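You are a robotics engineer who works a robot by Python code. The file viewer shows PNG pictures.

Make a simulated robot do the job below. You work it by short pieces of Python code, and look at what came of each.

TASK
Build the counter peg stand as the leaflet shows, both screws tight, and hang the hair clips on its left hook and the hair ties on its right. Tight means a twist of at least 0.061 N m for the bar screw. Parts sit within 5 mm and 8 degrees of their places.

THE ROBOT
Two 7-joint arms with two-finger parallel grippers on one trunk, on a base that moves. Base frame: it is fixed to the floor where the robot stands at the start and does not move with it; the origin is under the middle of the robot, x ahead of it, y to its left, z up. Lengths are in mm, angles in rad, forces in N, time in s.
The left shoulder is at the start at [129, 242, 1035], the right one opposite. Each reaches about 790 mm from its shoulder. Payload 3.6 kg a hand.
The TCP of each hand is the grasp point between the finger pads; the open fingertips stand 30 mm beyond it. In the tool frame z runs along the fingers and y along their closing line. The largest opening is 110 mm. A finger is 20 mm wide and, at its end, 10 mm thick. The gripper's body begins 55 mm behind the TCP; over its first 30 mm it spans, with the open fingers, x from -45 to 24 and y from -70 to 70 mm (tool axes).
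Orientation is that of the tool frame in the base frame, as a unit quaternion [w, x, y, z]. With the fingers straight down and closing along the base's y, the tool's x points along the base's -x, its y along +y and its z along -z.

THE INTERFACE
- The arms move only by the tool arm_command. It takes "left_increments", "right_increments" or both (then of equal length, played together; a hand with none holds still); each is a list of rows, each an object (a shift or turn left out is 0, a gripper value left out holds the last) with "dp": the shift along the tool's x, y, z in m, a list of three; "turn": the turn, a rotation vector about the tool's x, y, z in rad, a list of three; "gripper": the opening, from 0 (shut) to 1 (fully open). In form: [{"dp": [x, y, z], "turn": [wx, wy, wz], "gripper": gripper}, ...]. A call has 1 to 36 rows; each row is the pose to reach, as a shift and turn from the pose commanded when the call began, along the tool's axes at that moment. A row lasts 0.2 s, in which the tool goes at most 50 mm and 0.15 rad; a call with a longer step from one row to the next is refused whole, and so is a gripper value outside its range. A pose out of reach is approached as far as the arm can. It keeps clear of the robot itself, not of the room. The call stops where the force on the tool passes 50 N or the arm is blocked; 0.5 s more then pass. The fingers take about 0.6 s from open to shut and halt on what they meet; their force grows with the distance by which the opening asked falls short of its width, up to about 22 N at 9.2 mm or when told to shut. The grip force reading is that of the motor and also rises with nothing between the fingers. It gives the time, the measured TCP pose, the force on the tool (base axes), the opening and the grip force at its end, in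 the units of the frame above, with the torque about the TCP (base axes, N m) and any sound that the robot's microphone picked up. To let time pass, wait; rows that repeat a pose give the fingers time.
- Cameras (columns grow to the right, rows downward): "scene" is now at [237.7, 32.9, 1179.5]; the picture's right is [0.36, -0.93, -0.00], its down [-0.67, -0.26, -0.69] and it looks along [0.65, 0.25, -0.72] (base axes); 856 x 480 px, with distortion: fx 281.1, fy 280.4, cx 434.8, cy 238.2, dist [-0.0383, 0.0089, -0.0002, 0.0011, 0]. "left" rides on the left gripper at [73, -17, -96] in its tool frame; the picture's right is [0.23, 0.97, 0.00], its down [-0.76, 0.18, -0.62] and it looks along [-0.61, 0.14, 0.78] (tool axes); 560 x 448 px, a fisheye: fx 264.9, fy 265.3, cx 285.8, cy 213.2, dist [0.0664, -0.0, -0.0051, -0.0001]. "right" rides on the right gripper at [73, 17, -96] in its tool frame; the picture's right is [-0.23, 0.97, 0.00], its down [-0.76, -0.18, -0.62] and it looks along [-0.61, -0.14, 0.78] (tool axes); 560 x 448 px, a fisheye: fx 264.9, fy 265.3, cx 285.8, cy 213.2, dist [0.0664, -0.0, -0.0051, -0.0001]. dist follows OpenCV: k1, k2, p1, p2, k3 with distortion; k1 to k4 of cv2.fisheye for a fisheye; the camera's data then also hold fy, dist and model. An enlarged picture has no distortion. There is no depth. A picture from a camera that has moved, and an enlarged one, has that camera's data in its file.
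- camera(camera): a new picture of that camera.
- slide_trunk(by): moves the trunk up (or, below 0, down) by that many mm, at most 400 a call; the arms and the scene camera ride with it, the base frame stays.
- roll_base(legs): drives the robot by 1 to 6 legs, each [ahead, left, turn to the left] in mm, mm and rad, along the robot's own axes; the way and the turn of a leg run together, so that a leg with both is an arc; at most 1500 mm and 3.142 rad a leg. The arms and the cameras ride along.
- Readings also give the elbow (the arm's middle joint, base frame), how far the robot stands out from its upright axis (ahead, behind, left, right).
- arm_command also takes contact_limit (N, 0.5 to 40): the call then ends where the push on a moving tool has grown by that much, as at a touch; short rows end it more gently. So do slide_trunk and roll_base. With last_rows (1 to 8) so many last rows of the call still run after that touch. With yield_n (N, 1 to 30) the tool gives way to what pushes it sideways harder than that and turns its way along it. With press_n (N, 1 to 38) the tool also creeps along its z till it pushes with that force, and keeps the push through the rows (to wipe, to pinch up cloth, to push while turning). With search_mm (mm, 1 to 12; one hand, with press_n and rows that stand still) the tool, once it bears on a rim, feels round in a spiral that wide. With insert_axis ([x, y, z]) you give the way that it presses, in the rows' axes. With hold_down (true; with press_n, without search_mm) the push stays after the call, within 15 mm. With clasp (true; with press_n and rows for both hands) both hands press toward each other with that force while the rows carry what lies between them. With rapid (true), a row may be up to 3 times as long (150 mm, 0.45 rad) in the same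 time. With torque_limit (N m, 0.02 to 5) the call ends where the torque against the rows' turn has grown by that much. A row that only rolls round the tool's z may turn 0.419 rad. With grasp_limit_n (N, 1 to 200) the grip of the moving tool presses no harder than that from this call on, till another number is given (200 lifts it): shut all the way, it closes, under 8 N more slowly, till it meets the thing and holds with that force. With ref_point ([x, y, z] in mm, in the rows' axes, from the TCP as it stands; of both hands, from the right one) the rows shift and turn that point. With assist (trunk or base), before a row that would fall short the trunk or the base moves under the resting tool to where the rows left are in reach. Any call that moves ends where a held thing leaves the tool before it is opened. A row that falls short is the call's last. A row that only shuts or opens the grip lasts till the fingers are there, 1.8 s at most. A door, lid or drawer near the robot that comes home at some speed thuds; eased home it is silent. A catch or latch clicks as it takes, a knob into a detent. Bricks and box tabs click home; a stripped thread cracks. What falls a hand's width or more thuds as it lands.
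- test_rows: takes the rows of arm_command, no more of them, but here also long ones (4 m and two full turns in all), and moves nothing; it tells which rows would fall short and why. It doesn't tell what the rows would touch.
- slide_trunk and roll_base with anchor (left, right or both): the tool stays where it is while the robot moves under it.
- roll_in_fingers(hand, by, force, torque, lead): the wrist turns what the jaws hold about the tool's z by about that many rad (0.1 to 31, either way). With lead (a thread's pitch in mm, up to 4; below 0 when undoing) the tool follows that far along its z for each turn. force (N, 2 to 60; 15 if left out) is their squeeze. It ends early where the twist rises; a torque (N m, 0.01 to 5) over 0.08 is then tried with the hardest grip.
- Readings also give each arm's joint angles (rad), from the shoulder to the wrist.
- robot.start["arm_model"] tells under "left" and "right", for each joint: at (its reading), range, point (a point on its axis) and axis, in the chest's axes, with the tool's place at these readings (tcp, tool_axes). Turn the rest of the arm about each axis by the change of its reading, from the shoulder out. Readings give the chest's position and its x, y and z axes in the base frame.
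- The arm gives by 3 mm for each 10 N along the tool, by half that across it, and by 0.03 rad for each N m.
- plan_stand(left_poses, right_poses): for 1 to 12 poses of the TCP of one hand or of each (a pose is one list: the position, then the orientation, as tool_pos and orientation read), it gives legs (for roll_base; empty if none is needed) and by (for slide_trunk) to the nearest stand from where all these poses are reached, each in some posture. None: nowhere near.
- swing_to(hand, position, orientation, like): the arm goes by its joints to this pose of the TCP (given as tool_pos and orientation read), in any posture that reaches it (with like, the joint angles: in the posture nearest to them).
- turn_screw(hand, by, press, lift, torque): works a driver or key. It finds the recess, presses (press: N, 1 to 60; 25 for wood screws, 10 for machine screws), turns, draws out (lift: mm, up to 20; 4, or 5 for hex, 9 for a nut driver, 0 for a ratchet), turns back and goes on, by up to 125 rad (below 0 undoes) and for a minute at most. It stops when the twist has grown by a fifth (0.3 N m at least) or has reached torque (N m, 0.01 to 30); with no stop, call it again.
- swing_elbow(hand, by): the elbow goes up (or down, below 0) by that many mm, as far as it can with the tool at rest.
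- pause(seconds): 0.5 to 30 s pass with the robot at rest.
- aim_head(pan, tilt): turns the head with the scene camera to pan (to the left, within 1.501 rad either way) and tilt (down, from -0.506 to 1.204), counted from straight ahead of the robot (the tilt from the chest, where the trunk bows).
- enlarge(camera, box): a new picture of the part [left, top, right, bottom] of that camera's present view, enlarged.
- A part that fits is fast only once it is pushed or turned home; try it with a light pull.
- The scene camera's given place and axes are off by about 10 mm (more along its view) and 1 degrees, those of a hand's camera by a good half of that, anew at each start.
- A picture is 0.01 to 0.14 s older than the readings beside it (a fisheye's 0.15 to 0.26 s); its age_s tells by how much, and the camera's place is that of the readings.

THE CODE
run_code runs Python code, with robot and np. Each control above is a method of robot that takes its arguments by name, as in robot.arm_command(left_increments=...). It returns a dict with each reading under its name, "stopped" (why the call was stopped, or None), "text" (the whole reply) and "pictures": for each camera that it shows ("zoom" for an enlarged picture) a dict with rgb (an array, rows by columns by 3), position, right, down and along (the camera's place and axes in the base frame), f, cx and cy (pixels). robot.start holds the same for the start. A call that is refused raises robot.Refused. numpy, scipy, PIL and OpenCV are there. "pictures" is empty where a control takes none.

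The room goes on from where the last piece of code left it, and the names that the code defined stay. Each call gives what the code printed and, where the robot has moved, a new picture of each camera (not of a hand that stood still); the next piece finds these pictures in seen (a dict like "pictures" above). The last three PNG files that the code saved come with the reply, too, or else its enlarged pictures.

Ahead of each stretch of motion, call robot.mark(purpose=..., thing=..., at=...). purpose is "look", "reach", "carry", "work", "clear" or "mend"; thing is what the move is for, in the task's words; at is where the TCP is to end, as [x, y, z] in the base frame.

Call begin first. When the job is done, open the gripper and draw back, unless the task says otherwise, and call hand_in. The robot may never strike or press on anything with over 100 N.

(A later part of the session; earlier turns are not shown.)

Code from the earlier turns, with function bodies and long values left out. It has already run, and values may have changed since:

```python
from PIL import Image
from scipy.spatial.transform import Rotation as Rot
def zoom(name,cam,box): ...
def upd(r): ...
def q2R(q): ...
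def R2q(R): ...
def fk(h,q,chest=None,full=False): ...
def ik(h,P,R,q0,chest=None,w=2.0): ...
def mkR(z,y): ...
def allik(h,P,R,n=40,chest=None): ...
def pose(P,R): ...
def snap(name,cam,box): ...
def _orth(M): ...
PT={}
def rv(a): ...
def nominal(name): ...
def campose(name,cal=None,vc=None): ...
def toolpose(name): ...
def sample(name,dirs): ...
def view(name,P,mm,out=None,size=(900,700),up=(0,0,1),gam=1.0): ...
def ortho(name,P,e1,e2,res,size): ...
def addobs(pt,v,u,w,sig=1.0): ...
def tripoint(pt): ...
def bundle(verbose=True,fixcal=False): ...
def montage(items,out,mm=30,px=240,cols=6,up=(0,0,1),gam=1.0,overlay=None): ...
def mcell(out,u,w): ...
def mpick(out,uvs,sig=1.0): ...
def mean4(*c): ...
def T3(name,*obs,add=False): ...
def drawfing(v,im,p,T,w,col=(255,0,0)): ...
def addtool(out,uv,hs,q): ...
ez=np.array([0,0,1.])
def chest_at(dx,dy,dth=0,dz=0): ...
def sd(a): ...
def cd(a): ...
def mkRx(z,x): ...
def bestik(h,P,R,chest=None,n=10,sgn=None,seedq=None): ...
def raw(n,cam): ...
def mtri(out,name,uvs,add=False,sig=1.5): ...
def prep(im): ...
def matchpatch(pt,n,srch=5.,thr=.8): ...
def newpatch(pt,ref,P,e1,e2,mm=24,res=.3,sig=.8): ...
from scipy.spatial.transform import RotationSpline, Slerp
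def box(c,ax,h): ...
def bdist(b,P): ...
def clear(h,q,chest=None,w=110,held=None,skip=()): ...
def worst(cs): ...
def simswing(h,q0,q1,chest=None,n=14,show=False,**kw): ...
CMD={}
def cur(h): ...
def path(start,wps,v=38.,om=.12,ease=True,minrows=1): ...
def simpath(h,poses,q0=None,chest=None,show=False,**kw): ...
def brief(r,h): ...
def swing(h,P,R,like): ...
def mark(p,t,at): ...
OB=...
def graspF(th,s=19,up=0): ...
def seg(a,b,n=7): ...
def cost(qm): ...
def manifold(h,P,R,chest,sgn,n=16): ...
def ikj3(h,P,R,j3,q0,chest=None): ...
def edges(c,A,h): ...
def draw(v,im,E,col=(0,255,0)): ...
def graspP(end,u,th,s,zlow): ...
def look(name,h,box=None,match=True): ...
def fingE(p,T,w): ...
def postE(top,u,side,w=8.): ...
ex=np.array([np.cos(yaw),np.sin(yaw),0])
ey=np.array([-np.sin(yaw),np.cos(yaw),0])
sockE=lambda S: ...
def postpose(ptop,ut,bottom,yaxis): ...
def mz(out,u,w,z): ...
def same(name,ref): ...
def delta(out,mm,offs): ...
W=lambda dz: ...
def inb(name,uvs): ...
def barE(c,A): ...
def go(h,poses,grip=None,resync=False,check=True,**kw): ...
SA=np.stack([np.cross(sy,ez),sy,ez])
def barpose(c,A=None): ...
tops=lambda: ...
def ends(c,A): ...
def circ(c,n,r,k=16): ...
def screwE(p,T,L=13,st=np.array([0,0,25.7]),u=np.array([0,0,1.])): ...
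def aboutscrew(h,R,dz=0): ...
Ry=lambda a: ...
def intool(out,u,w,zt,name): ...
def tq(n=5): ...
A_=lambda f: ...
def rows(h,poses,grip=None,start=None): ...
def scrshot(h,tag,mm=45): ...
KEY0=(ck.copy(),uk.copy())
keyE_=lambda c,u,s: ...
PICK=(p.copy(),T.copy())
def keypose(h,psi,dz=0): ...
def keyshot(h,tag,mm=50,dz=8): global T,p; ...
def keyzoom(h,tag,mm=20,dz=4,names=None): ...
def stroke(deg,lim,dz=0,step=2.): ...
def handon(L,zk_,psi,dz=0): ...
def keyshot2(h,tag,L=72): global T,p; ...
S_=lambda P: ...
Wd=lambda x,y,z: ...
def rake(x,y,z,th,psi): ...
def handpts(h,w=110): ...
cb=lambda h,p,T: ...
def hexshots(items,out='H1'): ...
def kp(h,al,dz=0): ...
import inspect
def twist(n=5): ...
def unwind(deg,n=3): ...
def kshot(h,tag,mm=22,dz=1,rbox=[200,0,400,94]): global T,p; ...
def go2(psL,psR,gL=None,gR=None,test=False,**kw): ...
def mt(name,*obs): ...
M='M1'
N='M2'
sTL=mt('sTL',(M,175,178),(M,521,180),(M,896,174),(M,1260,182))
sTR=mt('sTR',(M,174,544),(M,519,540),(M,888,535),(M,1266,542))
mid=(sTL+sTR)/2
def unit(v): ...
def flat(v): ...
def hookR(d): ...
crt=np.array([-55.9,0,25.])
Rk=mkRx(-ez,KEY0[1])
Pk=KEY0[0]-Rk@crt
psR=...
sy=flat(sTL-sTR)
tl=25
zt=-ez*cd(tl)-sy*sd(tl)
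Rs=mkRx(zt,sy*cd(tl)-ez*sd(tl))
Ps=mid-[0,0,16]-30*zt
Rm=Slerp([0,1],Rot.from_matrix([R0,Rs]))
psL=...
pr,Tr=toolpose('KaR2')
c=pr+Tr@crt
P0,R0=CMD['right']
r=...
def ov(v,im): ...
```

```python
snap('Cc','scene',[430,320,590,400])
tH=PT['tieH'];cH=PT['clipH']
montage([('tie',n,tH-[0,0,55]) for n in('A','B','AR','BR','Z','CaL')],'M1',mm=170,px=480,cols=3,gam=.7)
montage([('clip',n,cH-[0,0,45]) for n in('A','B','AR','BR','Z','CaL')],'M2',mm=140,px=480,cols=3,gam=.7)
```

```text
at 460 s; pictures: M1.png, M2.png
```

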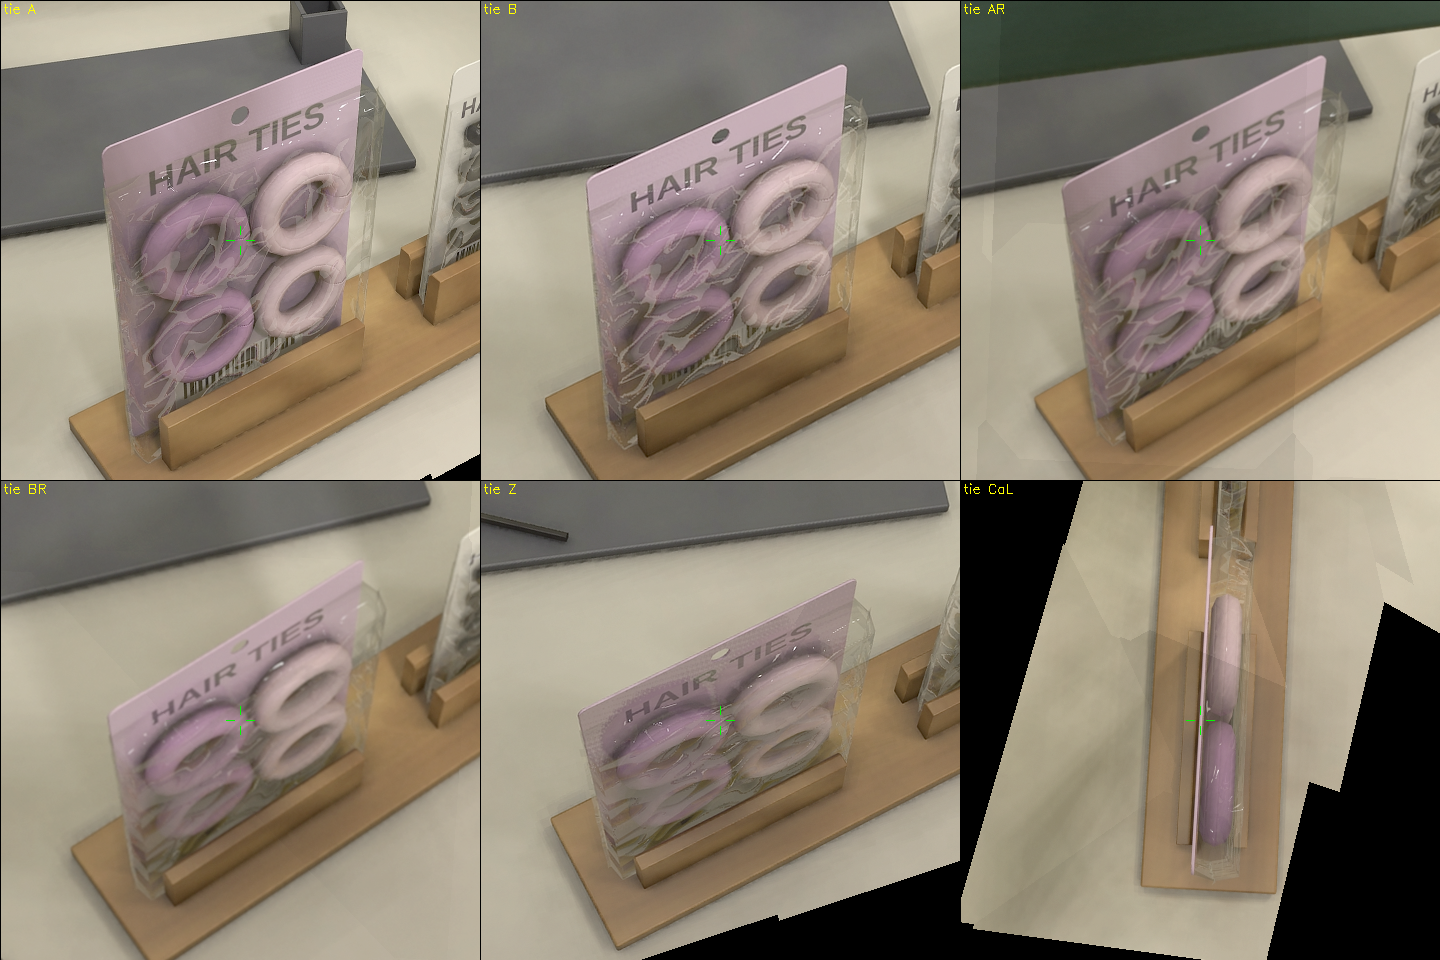

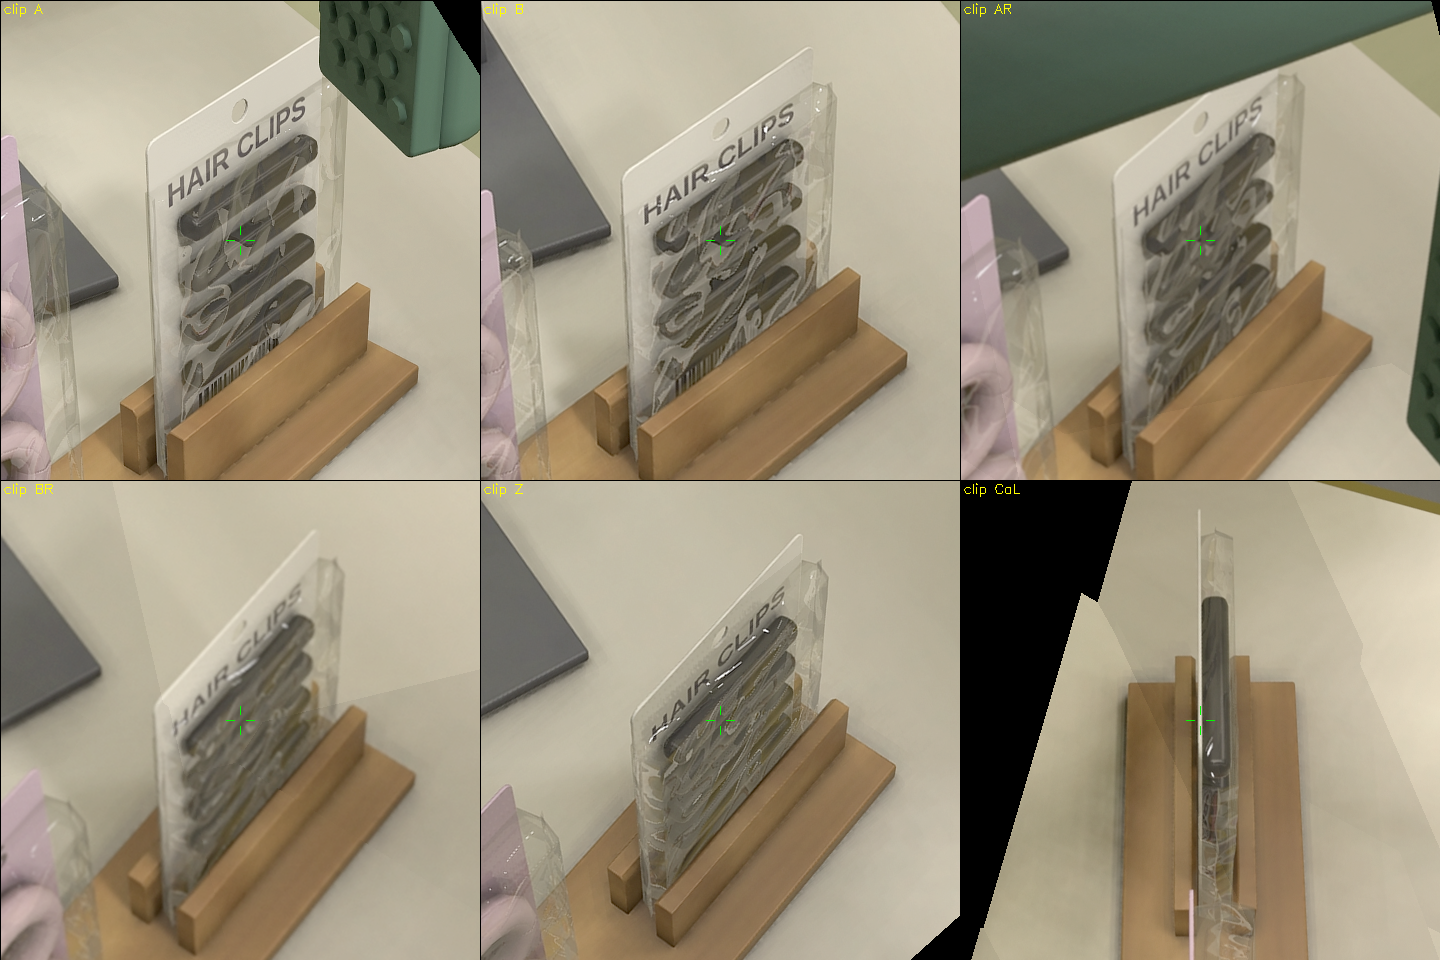

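```python
dc=np.array([.38,-.925,0]);dc/=np.linalg.norm(dc)
L_=('A','B','BR','Z','CaL','Cc')
montage([('tL',n,tH-50*dc+[0,0,3]) for n in L_]+[('tH',n,tH) for n in L_]+[('tR',n,tH+50*dc+[0,0,3]) for n in L_],'M1',mm=30,px=240,cols=6,gam=.8)
montage([('cL',n,cH-36*dc+[0,0,3]) for n in L_]+[('cH',n,cH) for n in L_]+[('cR',n,cH+36*dc+[0,0,3]) for n in L_],'M2',mm=30,px=240,cols=6,gam=.8)
look('LfL','left',[450,160,560,310],False)
a_=np.array([629,211,822.]);b_=np.array([778,224,1083.]);upl=unit(b_-a_);rl=-unit(np.array([-.087,.996,0]))
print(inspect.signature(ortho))
ims=[]
for n in('LfL','Lf','FL'):
    im,vv=ortho(n,a_-55*rl+62*upl,rl,-upl,.2,(480,480));ims.append((255*(im/255.)**.55).astype(np.uint8))
Image.fromarray(np.hstack(ims)).save('V.png')
```

```text
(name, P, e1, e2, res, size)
at 460 s; pictures: M1.png, M2.png, V.png
```

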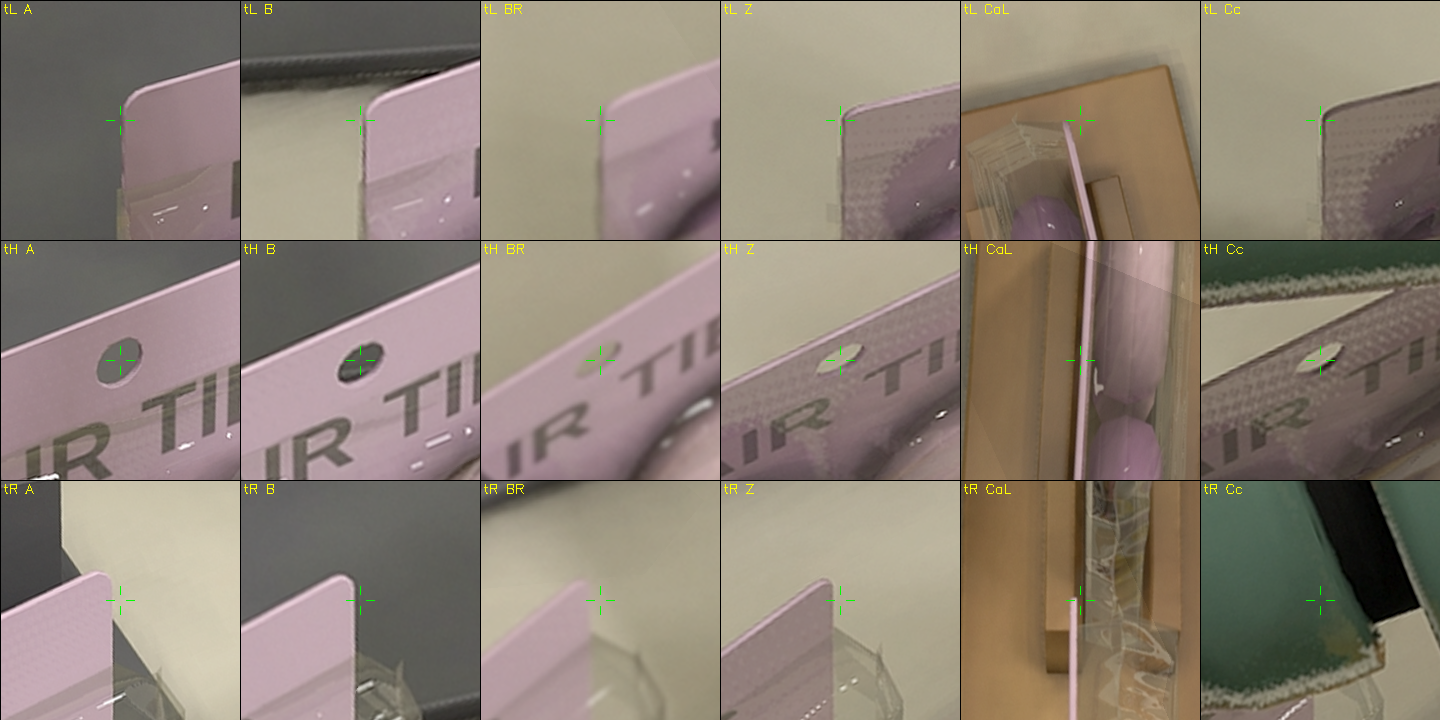

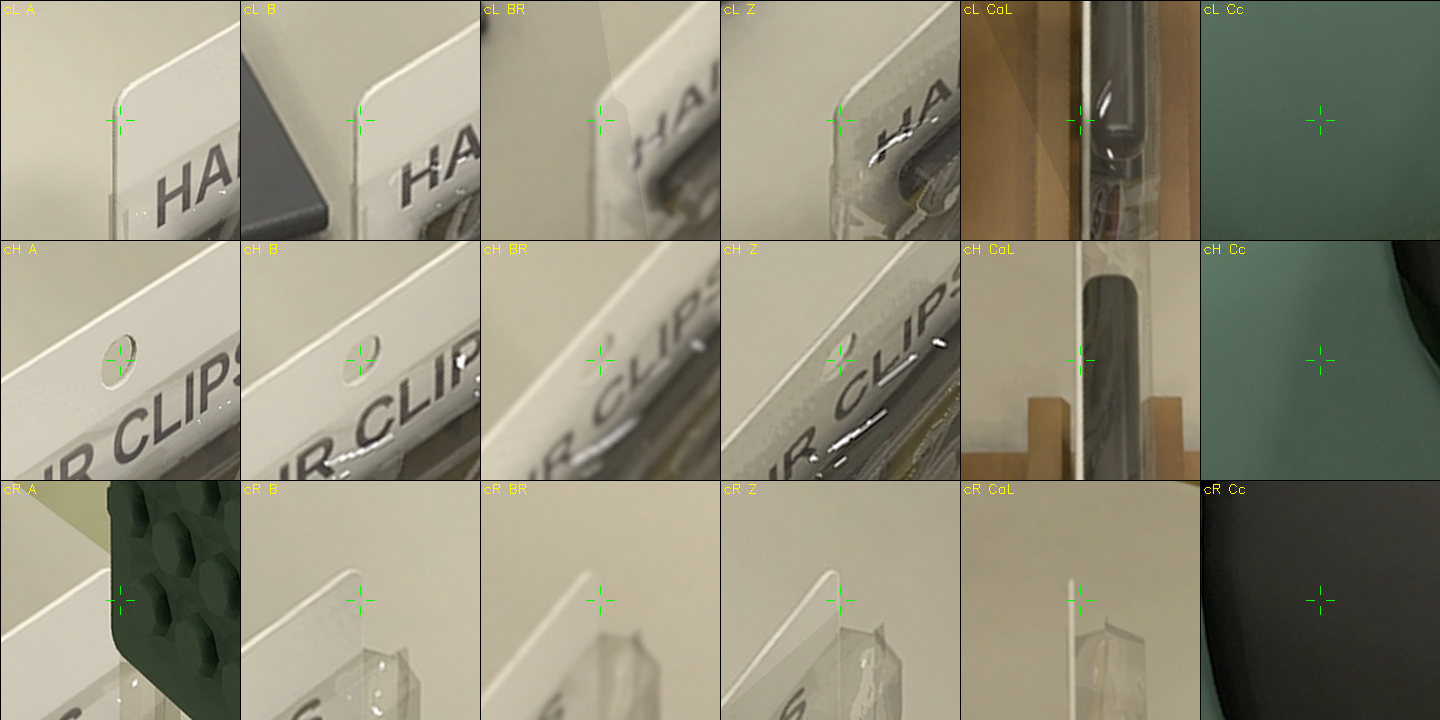

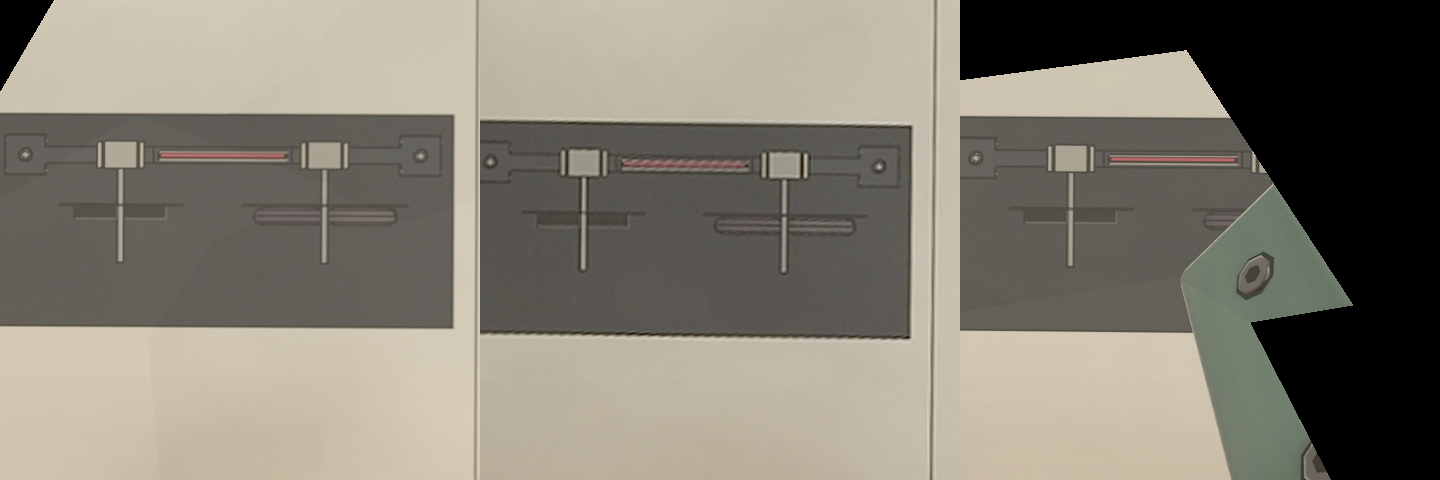

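```python
tL=mt('tL',(M,124,94.6),(M,364,95.7),(M,843,111),(M,1065,120))
tR=mt('tR',(M,112,565),(M,355,566),(M,833,572),(M,1073,597))
tH=mt('tH',(M,119,361),(M,360,362),(M,840,359),(M,1086,360))
cL=mt('cL',(N,115,89.7),(N,356,95.4),(N,835,105))
cR=mt('cR',(N,362,560),(N,840,557),(N,1071,577))
cH=mt('cH',(N,119,361),(N,361,360),(N,840,358),(N,1080,360))
print(unit(tR-tL),np.linalg.norm(tR-tL),(tL+tR)/2-tH,unit(cR-cL),np.linalg.norm(cR-cL),(cL+cR)/2-cH)
def cardE(Lc,Rc,h): return [(Lc,Rc),(Lc,Lc-h*ez),(Rc,Rc-h*ez),(Lc-h*ez,Rc-h*ez)]
def ov(v,im): draw(v,im,cardE(tL,tR,142)+cardE(cL,cR,117))
montage([('c',n,tH-[0,0,65]) for n in('A','CaL','CbR')]+[('c',n,cH-[0,0,55]) for n in('A','CaL','ZL')],'M3',mm=170,px=480,cols=3,gam=.7,overlay=ov)
```

```text
tL [498.   20.  969.9] [0.4 0.4 0.3 0.3]
tR [538.2 -71.1 969.4] [0.2 0.5 0.7 0.9]
tH [518.  -25.7 961.5] [0.2 0.2 0.4 0.4]
cL [ 554.2 -110.8  944.6] [0.1 0.1 0.1]
cR [ 584.  -179.3  943.9] [0.3 1.  1.3]
cH [ 568.5 -145.   936.4] [0.2 0.1 0.2 0.1]
[ 0.404 -0.915 -0.005] 99.57660367777163 [0.1  0.15 8.15] [ 0.399 -0.917 -0.009] 74.7046183311313 [ 0.6  -0.05  7.85]
at 460 s; pictures: M3.png
```

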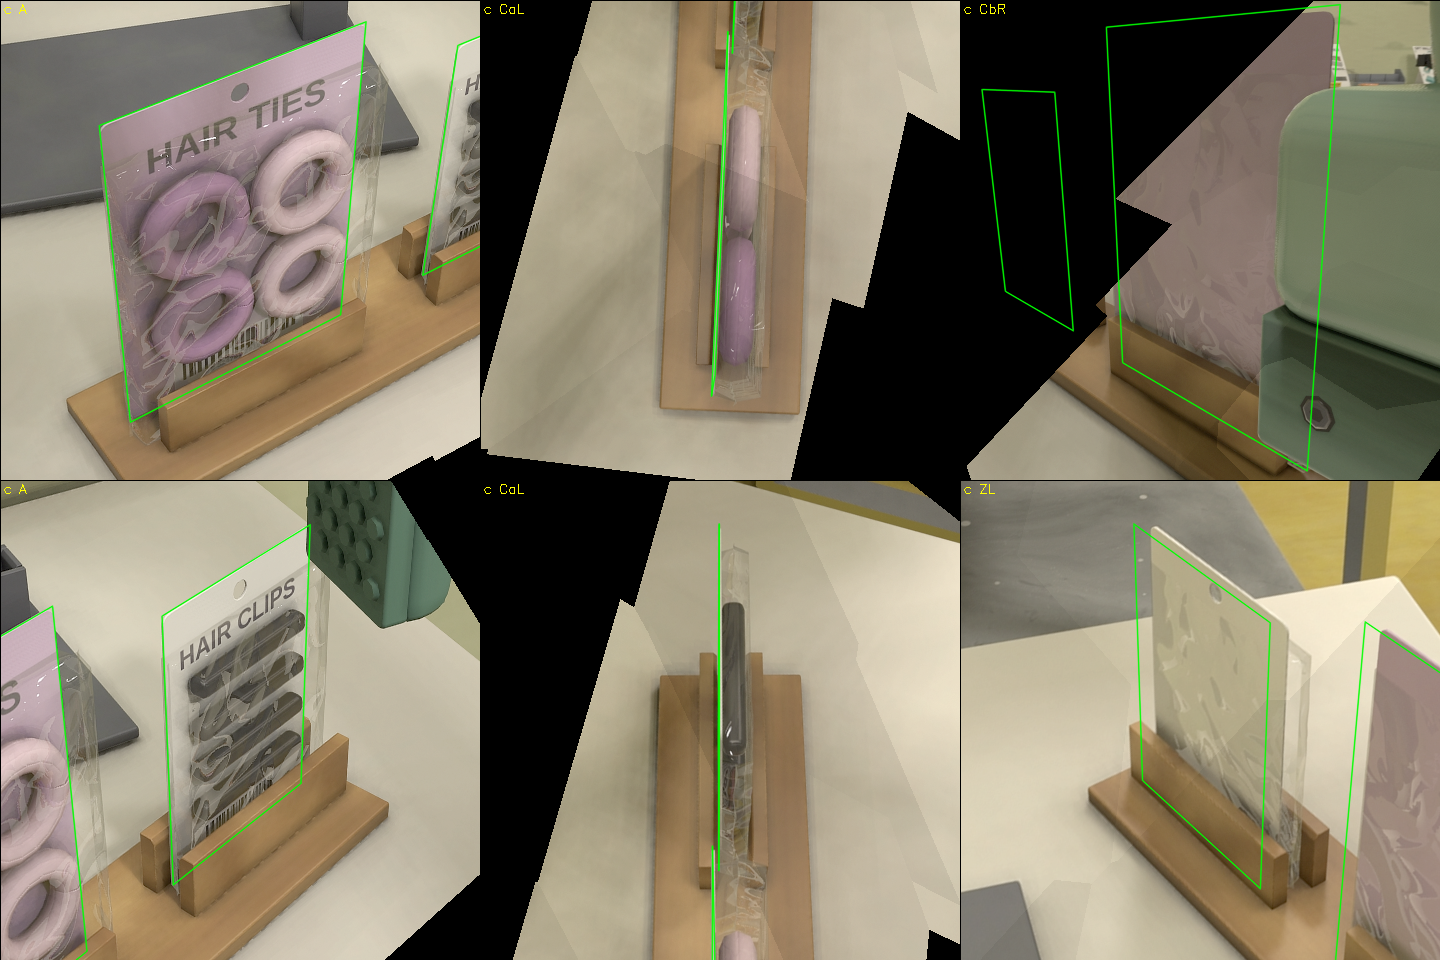

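```python
dc=flat(tR-tL+cR-cL)
def cardgrasp(H,xs,tl,off=24,dep=12):
    # xs: sign of x_tool along dc ; hole lies at +x_tool ; tl>0 leans the wrist toward the camera side
    xd=xs*dc;zt=-ez*cd(tl)-xd*sd(tl);R=mkRx(zt,xd*cd(tl)-ez*sd(tl))
    return H-off*xd+(8-dep)*ez-30*zt,R
Ac=rv([0,0,np.arctan2(-ey[1],-ey[0])-np.arctan2(dc[1],dc[0])])
def cardat(H,g,Ht): return Ht+Ac@(g[0]-H),Ac@g[1]
print([ (j['range']) for j in robot.start['arm_model']['left']['joints']] if 'joints' in robot.start['arm_model']['left'] else robot.start['arm_model']['left'].keys())
OB['sign']=box(Wd(0,0,1034.7+30),SA,np.array([1.5,38,30.]))
for h,H,yy,xs,tl,q0 in(('right',tH,-62,-1,0,[1.2,0.2,-1.6,1.7,-2.2,1.6,-.8]),('right',tH,-62,-1,-10,[1.2,0.2,-1.6,1.7,-2.2,1.6,-.8]),('left',cH,62,-1,15,[1.77,-.1,-1.6,1.2,2.3,-1.9,.5]),('left',cH,62,-1,25,[1.77,-.1,-1.6,1.2,2.3,-1.9,.5]),('left',cH,62,1,-10,[1.77,-.1,-1.6,1.2,2.3,-1.9,-2.5]),('right',cH,62,-1,0,[1.2,0.2,-1.6,1.7,-2.2,1.6,-.8]),('right',cH,62,-1,-10,[1.2,0.2,-1.6,1.7,-2.2,1.6,-.8])):
    g=cardgrasp(H,xs,tl);e=cardat(H,g,Wd(-30,yy,1019));e0=cardat(H,g,Wd(-80,yy,1025))
    print('---',h,xs,tl,g[0].round(0),e[0].round(0))
    q=simpath(h,[g]*4,q0=np.array(q0),w=14,skip=('ties','clips'));print(q)
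    q=simpath(h,path(g,[(g[0]+[0,0,40],g[1]),e0,e]),q0=q,w=8,skip=('ties','clips'));print(q)
```

```text
dict_keys(['at', 'range', 'point', 'axis', 'slides', 'tcp', 'tool_axes'])
--- right -1 0 [528. -48. 988.] [ 715.  -77. 1045.]
sim 4 rows err 0.0 margin 0.57 {'upper': (223, 'whook', 0), 'fore': (164, 'whook', 0), 'wrist': (165, 'sign', 0), 'body': (134, 'bar', 0), 'fing': (137, 'table', 0)}
[ 1.573  0.191 -1.68   1.948 -2.271  1.796 -0.896]
sim 9 rows err 0.0 margin 0.47 {'upper': (175, 'whook', 8), 'fore': (52, 'whook', 6), 'wrist': (48, 'sign', 8), 'body': (25, 'sign', 8), 'fing': (4, 'bar', 8)}
[ 1.697  0.069 -1.627  1.162 -2.115  1.854 -1.262]
--- right -1 -10 [530. -52. 987.] [ 716.  -82. 1045.]
sim 4 rows err 0.0 margin 0.54 {'upper': (267, 'whook', 0), 'fore': (164, 'whook', 0), 'wrist': (158, 'sign', 0), 'body': (129, 'bar', 0), 'fing': (136, 'table', 0)}
[ 1.477  0.306 -1.589  1.97  -2.215  1.698 -0.961]
sim 9 rows err 0.0 margin 0.52 {'upper': (208, 'whook', 8), 'fore': (54, 'whook', 6), 'wrist': (59, 'whook', 6), 'body': (40, 'sign', 8), 'fing': (4, 'bar', 8)}
[ 1.622  0.171 -1.514  1.229 -2.068  1.767 -1.262]
--- left -1 15 [ 575. -160.  961.] [ 706.   54. 1044.]
sim 4 rows err 0.0 margin 0.49 {'upper': (130, 'endL', 1), 'fore': (124, 'sign', 0), 'wrist': (131, 'endR', 0), 'body': (96, 'endR', 0), 'fing': (110, 'table', 1)}
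[ 1.465  0.084 -1.656  1.697  1.645 -1.524  1.066]
sim 11 rows err 0.0 margin 0.49 {'upper': (134, 'endL', 0), 'fore': (92, 'sign', 10), 'wrist': (40, 'sign', 10), 'body': (9, 'sign', 10), 'fing': (4, 'bar', 10)}
[ 1.525  0.671 -1.406  1.696  2.074 -1.695  0.147]
--- left -1 25 [ 573. -155.  960.] [ 705.   59. 1042.]
sim 4 rows err 0.0 margin 0.59 {'upper': (121, 'endL', 0), 'fore': (125, 'endL', 0), 'wrist': (138, 'endR', 0), 'body': (100, 'endR', 0), 'fing': (108, 'table', 1)}
[ 1.321  0.188 -1.564  1.839  1.393 -1.482  1.073]
sim 11 rows err 0.0 margin 0.43 {'upper': (123, 'endL', 0), 'fore': (93, 'wall', 10), 'wrist': (48, 'sign', 10), 'body': (16, 'sign', 10), 'fing': (4, 'bar', 10)}
[ 1.39   0.754 -1.264  1.742  2.032 -1.568  0.019]
--- left 1 -10 [ 557. -118.  962.] [ 702.  100. 1045.]
sim 4 rows err 0.0 margin 0.56 {'upper': (138, 'endL', 0), 'fore': (131, 'sign', 0), 'wrist': (144, 'endR', 0), 'body': (108, 'endR', 0), 'fing': (111, 'table', 1)}
[ 1.496  0.163 -1.684  1.829  1.732 -1.601 -2.   ]
sim 11 rows err 0.0 margin 0.02 {'upper': (144, 'endL', 0), 'fore': (93, 'wall', 10), 'wrist': (62, 'sign', 10), 'body': (40, 'sign', 10), 'fing': (4, 'bar', 10)}
[ 1.534  0.754 -1.407  1.737  2.115 -1.805 -2.982]
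--- right -1 0 [ 578. -167.  962.] [ 706.   46. 1045.]
sim 4 rows err 0.0 margin 0.56 {'upper': (319, 'whook', 0), 'fore': (145, 'endR', 0), 'wrist': (123, 'endR', 0), 'body': (93, 'endR', 0), 'fing': (112, 'table', 0)}
[ 1.555  0.534 -1.72   1.952 -2.262  1.699 -1.182]
sim 11 rows err 0.0 margin 0.06 {'upper': (128, 'whook', 9), 'fore': (84, 'whook', 8), 'wrist': (35, 'sign', 10), 'body': (5, 'sign', 10), 'fing': (4, 'bar', 10)}
[ 1.685 -0.344 -1.62   0.725 -2.12   1.872 -1.294]
--- right -1 -10 [ 580. -172.  962.] [ 707.   41. 1045.]
sim 4 rows err 0.0 margin 0.6 {'upper': (323, 'table', 0), 'fore': (142, 'endR', 1), 'wrist': (121, 'endR', 1), 'body': (93, 'endR', 1), 'fing': (111, 'table', 0)}
[ 1.459  0.623 -1.605  1.918 -2.148  1.626 -1.301]
sim 11 rows err 0.0 margin 0.21 {'upper': (142, 'whook', 10), 'fore': (76, 'whook', 10), 'wrist': (33, 'sign', 10), 'body': (0, 'sign', 10), 'fing': (4, 'bar', 10)}
[ 1.624 -0.196 -1.51   0.911 -2.088  1.757 -1.208]
at 460 s; pictures: none, as the robot has not moved
```

```python
gT=cardgrasp(tH,-1,0,off=24,dep=12)
P0,R0=CMD['right'];Rm=Slerp([0,1],Rot.from_matrix([R0,gT[1]]))
psR=path((P0,R0),[(P0+[0,0,45],R0),(P0+[8,-6,105],Rm(.15).as_matrix()),(np.array([530,65,1020.]),Rm(.5).as_matrix()),(gT[0]+[0,15,48],Rm(.93).as_matrix()),(gT[0]+[0,0,26],gT[1])],v=36)
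print(len(psR));print(simpath('right',psR,w=18,skip=('table',)))
print([p_[0].round(0).tolist() for p_ in psR])
look('SbL','left',[220,50,360,220],False);snap('Sb','scene',[230,300,370,390]);look('SbR','right',[0,200,150,340],False)
p,T=toolpose('SbL')
def signE(L,R_,h=58): return cardE(L,R_,h)
def ov(v,im):
    draw(v,im,signE(sTL,sTR));draw(v,im,[(p+T@[-10,s*10.3,30],p+T@[10,s*10.3,30]) for s in(-1,1)],(255,255,0))
montage([('s',n,mid) for n in('SbL','Sb','SbR')],'M3',mm=100,px=480,cols=3,gam=.7,overlay=ov)
print(T.T@(mid-p),T.T@sy)
```

```text
17
sim 17 rows err 0.0 margin 0.02 {'upper': (94, 'ties', 0), 'fore': (44, 'ties', 0), 'wrist': (56, 'ties', 0), 'body': (33, 'ties', 0), 'fing': (15, 'ties', 16)}
[ 1.669  0.189 -1.685  1.962 -2.166  1.766 -0.875]
[[510.0, 129.0, 862.0], [510.0, 129.0, 887.0], [512.0, 128.0, 919.0], [517.0, 124.0, 948.0], [520.0, 119.0, 968.0], [524.0, 109.0, 985.0], [527.0, 96.0, 1000.0], [529.0, 82.0, 1012.0], [530.0, 67.0, 1019.0], [530.0, 53.0, 1024.0], [529.0, 37.0, 1027.0], [529.0, 20.0, 1031.0], [528.0, 3.0, 1033.0], [528.0, -14.0, 1035.0], [528.0, -31.0, 1035.0], [528.0, -42.0, 1024.0], [528.0, -48.0, 1014.0]]
[-5.816 -0.726 40.555] [ 0.906  0.003 -0.423]
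at 460 s; pictures: M3.png
```

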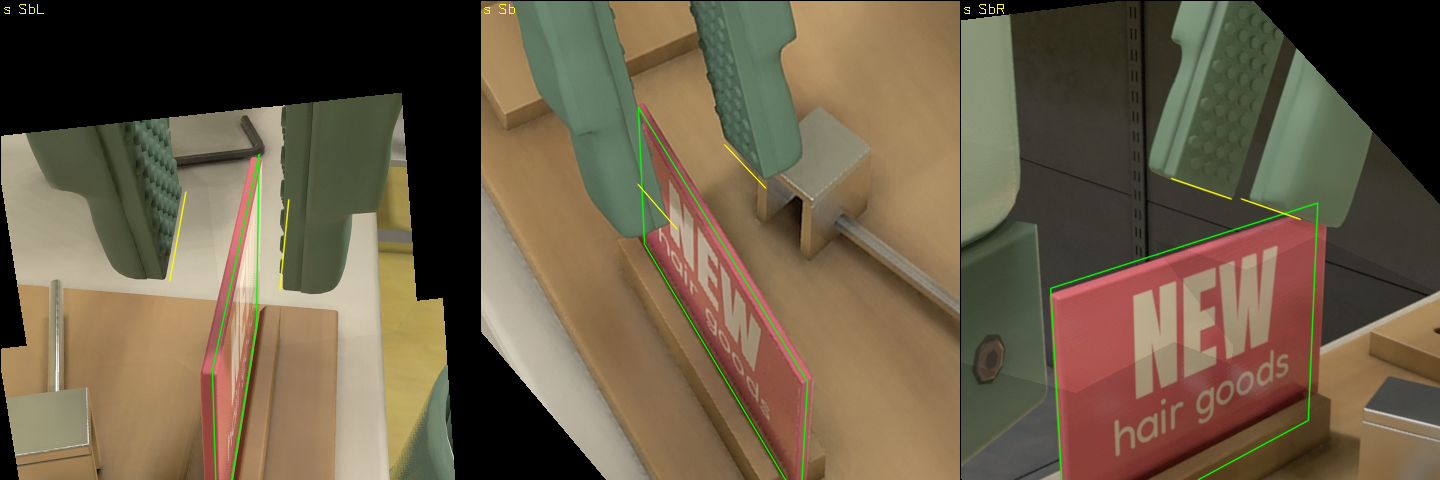

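```python
CMD['left']=toolpose('SbL');P0,R0=CMD['left']
Pg=Ps+R0[:,1]*((P0-Ps)@R0[:,1]-.3)
psL=path((P0,R0),[(Pg,Rs)],v=8,minrows=5)
mark('reach','sign',Pg)
r=go2([(P0,R0)]*10+psL,psR,20,18)
r=go('left',[CMD['left']],grip=0)
look('ScL','left',[220,40,360,220],False);snap('Sc','scene',[230,300,370,390])
p,T=toolpose('ScL')
def ov(v,im): draw(v,im,signE(sTL,sTR))
montage([('s',n,mid-[0,0,20]) for n in('ScL','Sc')],'M3',mm=110,px=600,cols=2,gam=.7,overlay=ov)
print(T.T@(mid-p),T.T@sy)
```

```text
t=463.9 stopped=None left P=[438.1 278.1 897.7] off=[-0.4  1.3  0.2] rot=[-0.18 -0.03  0.22] F=[0.0, 0.4, 0.4] T=[0.0, 0.0, 0.0] w=20.6 gf=0.0 el=[252.2, 525.4, 1226.5] q=[1.669, 1.824, -2.353, 2.382, 1.56, -0.866, -0.667]
  >> left joints allow a turn about the tool's z of: [2.269, -3.665] | right joints allow a turn about the tool's z of: [4.363, -2.269]
t=463.9 stopped=None right P=[ 526.9  -46.7 1014.6] off=[-0.7  1.   1.1] rot=[-0.19  0.13  0.3 ] F=[-0.4, -0.5, -0.4] T=[-0.01, -0.01, -0.01] w=17.6 gf=0.0 el=[525.6, -327.1, 1265.3] q=[1.749, 0.168, -1.78, 1.951, -2.056, 1.628, -0.822]
  >> left joints allow a turn about the tool's z of: [2.269, -3.665] | right joints allow a turn about the tool's z of: [4.363, -2.269]
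t=464.4 stopped=None left P=[438.6 278.2 897.4] off=[ 0.1  1.4 -0.1] rot=[-0.18 -0.03  0.22] F=[1.2, 0.1, 0.1] T=[0.0, 0.03, -0.01] w=1.9 gf=22.1 el=[252.2, 525.4, 1226.5] q=[1.669, 1.822, -2.353, 2.381, 1.562, -0.866, -0.667]
  >> left joints allow a turn about the tool's z of: [2.269, -3.665]
[-7.241 -0.59  15.577] [ 0.905  0.004 -0.425]
at 464 s; pictures: scene, right, left, M3.png
```

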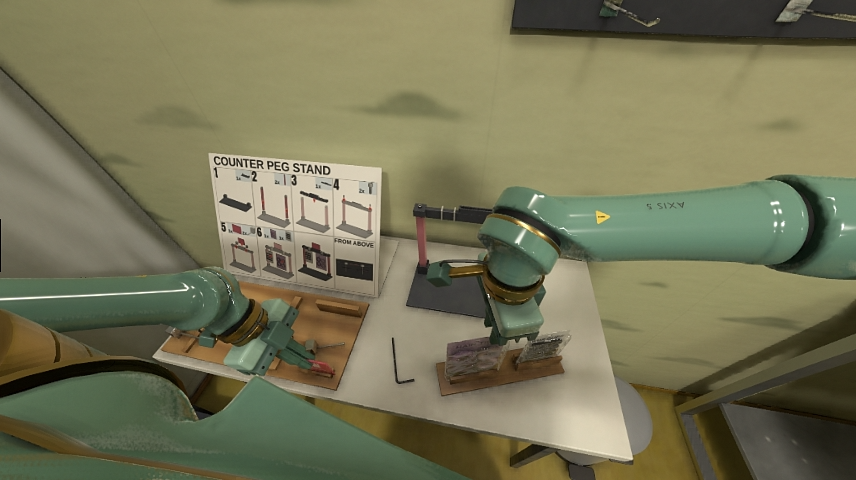

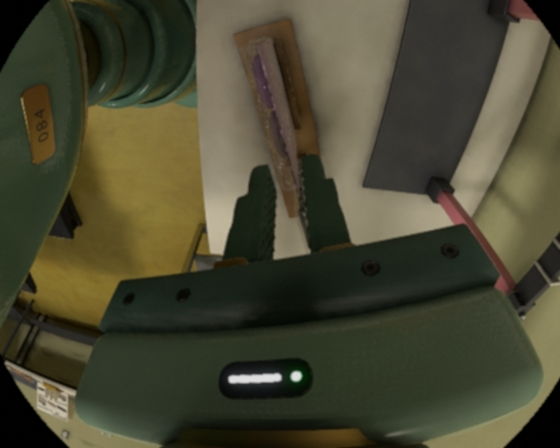

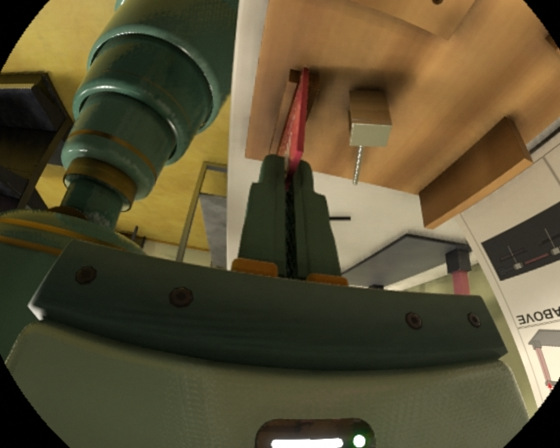

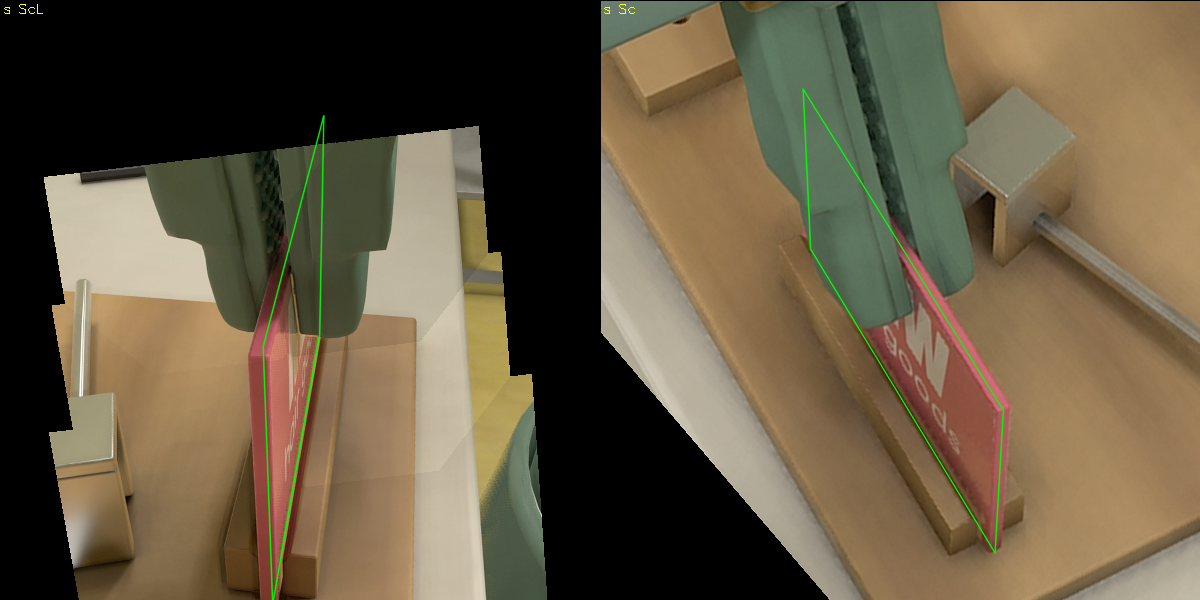

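```python
smt=np.array([-7.2,0,15.6]);syt=unit(np.array([.905,0,-.425]));sdt=np.array([-syt[2],0,syt[0]])
def signpose(top):
    R=np.column_stack([ey,np.cross(-ez,ey),-ez])@np.column_stack([syt,np.cross(sdt,syt),sdt]).T
    return top-R@smt,R
Pt,Rt=signpose(Wd(0,0,1034.7+58+12+5))
P0,R0=CMD['left']
psL=path((P0,R0),[(P0+[0,0,16],R0)],v=8,minrows=3)[:-1]
psL+=path(psL[-1],[(P0+[6,0,45],R0),(np.array([520,235,1020.]),Rt),(np.array([625,130,1115.]),Rt),(Pt+[-28,10,12],Rt),(Pt,Rt)],v=38)
gT=cardgrasp(tH,-1,-22,off=22,dep=11)
psR=path(CMD['right'],[(gT[0]-26*gT[1][:,2],gT[1])],om=.06)
print(len(psL),len(psR),Pt);print(simpath('left',psL,w=2,skip=('sign',)));print(simpath('right',psR,w=18))
print([(S_(P+R@(smt+58*sdt))).round(0).tolist() for P,R in psL])
mark('carry','sign',Pt)
r=go2(psL,[CMD['right']]*2+psR)
def signshot(tag):
    global p,T
    look(tag+'L','left',[220,20,360,220],False);snap(tag,'scene',[400,160,560,250])
    p,T=toolpose(tag+'L');m_=p+T@smt;y_=T@syt;d_=T@sdt
    E=[(m_+37.6*y_+58*d_,m_-37.6*y_+58*d_),(m_+37.6*y_,m_+37.6*y_+58*d_),(m_-37.6*y_,m_-37.6*y_+58*d_)]
    C=[(Wd(s*2,-39,1046.7),Wd(s*2,39,1046.7)) for s in(-1,1)]
    def ov(v,im): draw(v,im,E);draw(v,im,C,(255,255,0))
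    montage([('s',tag+'L',Wd(0,20,1048)),('s',tag,Wd(0,0,1050))],'M4',mm=100,px=600,cols=2,gam=.6,overlay=ov)
    montage([('s',tag+'L',Wd(0,38,1048)),('s',tag,Wd(0,38,1048)),('s',tag,Wd(0,-38,1048))],'M3',mm=30,px=470,cols=3,gam=.5)
    print(S_(m_+58*d_))
signshot('Sd')
```

```text
18 9 [ 737.983   23.848 1120.76 ]
sim 18 rows err 0.0 margin 0.04 {'upper': (211, 'wall', 17), 'fore': (63, 'wall', 17), 'wrist': (68, 'wall', 17), 'body': (48, 'wall', 17), 'fing': (23, 'hook1', 0)}
[ 1.88   0.609 -1.737  1.523  2.345 -1.357 -0.146]
sim 9 rows err 0.0 margin 0.54 {'upper': (201, 'whook', 0), 'fore': (139, 'whook', 7), 'wrist': (117, 'ties', 8), 'body': (90, 'ties', 8), 'fing': (11, 'ties', 8)}
[ 1.552  0.444 -1.636  1.973 -1.895  1.404 -1.017]
[[-280.0, 274.0, 831.0], [-280.0, 274.0, 836.0], [-280.0, 274.0, 842.0], [-279.0, 274.0, 855.0], [-271.0, 273.0, 882.0], [-250.0, 261.0, 909.0], [-225.0, 244.0, 931.0], [-201.0, 225.0, 952.0], [-180.0, 206.0, 976.0], [-160.0, 184.0, 999.0], [-141.0, 160.0, 1020.0], [-121.0, 134.0, 1038.0], [-99.0, 106.0, 1048.0], [-79.0, 75.0, 1055.0], [-59.0, 44.0, 1061.0], [-34.0, 17.0, 1064.0], [-11.0, 4.0, 1058.0], [0.0, 0.0, 1052.0]]
t=469.2 stopped=None left P=[ 740.1   23.6 1120.7] off=[ 2.1 -0.2 -0.1] rot=[-0.02 -0.01  0.13] F=[0.1, -0.4, 0.1] T=[0.02, 0.0, 0.01] w=1.9 gf=21.9 el=[557.7, 335.0, 1277.6] q=[1.791, 0.621, -1.606, 1.529, 2.288, -1.449, -0.08]
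  >> left joints allow a turn about the tool's z of: [3.665, -3.491] | right joints allow a turn about the tool's z of: [4.538, -1.92]
t=469.2 stopped=None right P=[ 535.6  -64.7 1010.4] off=[ 0.3  0.4 -0. ] rot=[-0.48  0.29  0.42] F=[0.1, 0.2, -0.9] T=[-0.03, 0.01, 0.01] w=17.6 gf=0.1 el=[492.3, -408.5, 1212.7] q=[1.555, 0.435, -1.641, 1.967, -1.892, 1.41, -1.021]
  >> left joints allow a turn about the tool's z of: [3.665, -3.491] | right joints allow a turn about the tool's z of: [4.538, -1.92]
[   1.7   -0.3 1051. ]
at 469 s; pictures: scene, right, left, M4.png, M3.png
```

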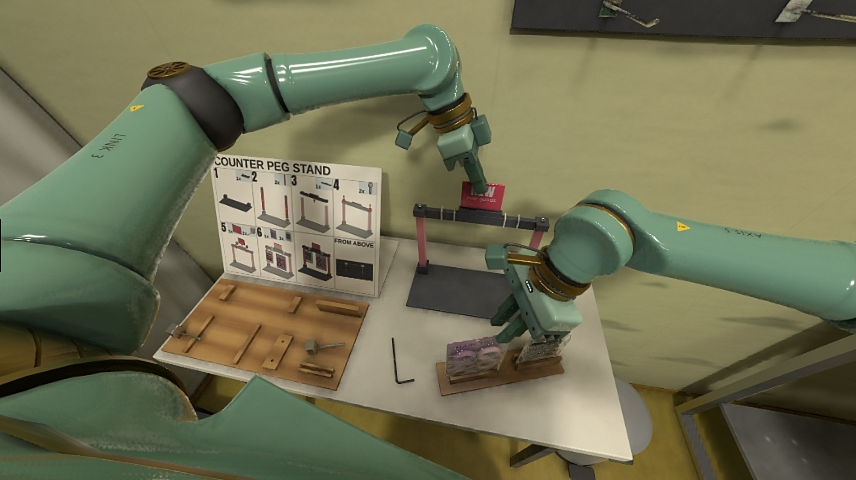

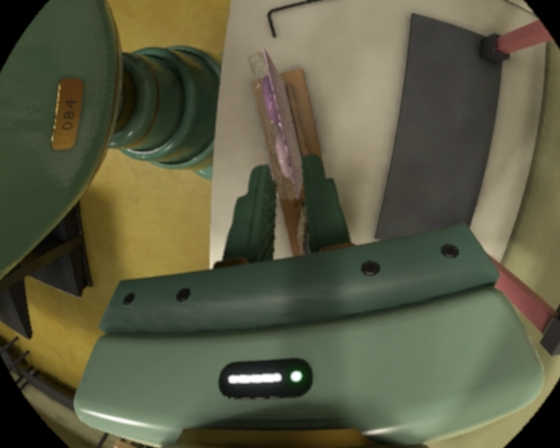

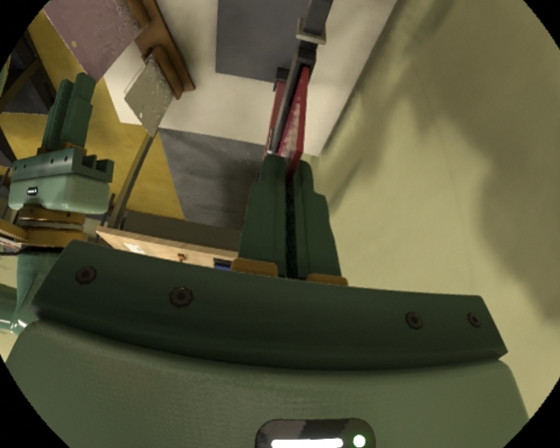

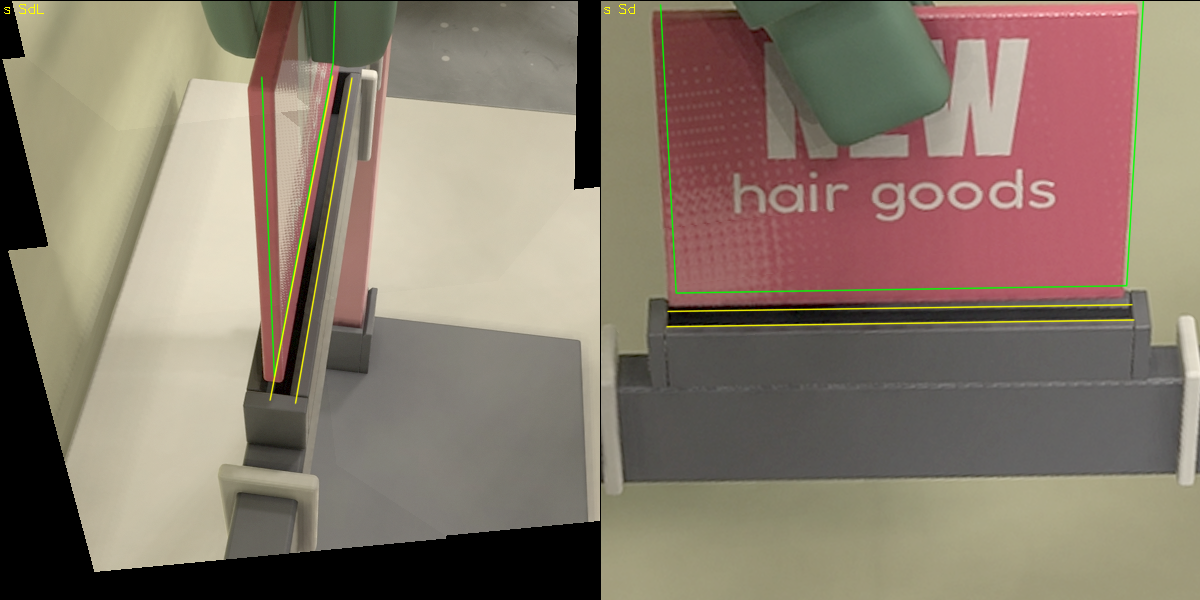

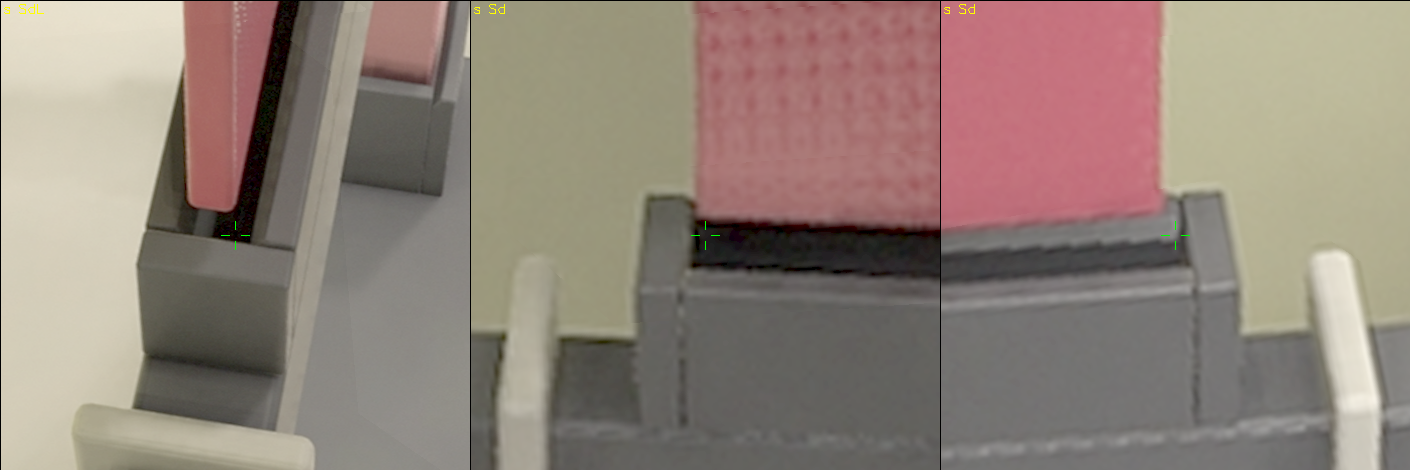

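```python
d=delta('M3',30,[(0,10,32),(1,-9,35)]);print(SA@d)
dR=delta('M3',30,[(0,10,None),(2,24,38)]);print(SA@dR)
dd=SA@d;corr=ex*dd[0]-.7*ey
P0,R0=CMD['left']
ps=[(P0+corr*.7+[0,0,-.3],R0),(P0+corr+[0,0,-1],R0)]+[(P0+corr+[0,0,-z],R0) for z in(2.5,4,6,9,12,14,16,17.5,19)]
if abs(dd[0])<1.8:
    r=go('left',ps,contact_limit=3.5)
    signshot('Se')
```

```text
delta [-0.76  0.58 -2.45] res [-0.04 -0.13 -0.1   0.09]
[-0.72   0.63  -2.452]
delta [-0.27 -1.52 -2.98] res [0. 0. 0.]
[-0.376 -1.499 -2.976]
t=472.0 stopped=stopped in row 11 (left hand): the force on the tool changed by as much as was asked; the commanded pose now lies on the row's line, as far along as the tool got left P=[ 738.6   23.1 1106.9] off=[1.3 0.  5.1] rot=[-0.02 -0.01  0.13] F=[0.6, 0.3, 2.0] T=[0.0, 0.0, -0.01] w=1.9 gf=22.4 el=[559.0, 338.2, 1268.9] q=[1.761, 0.623, -1.606, 1.539, 2.255, -1.421, -0.087]
  >> left joints allow a turn about the tool's z of: [3.142, -3.665] | stopped in row 11 (left hand): the force on the tool changed by as much as was asked; the commanded pose now lies on the row's line, as far along as the tool got
[   0.    -0.9 1037. ]
at 472 s; pictures: scene, left, M4.png, M3.png
```

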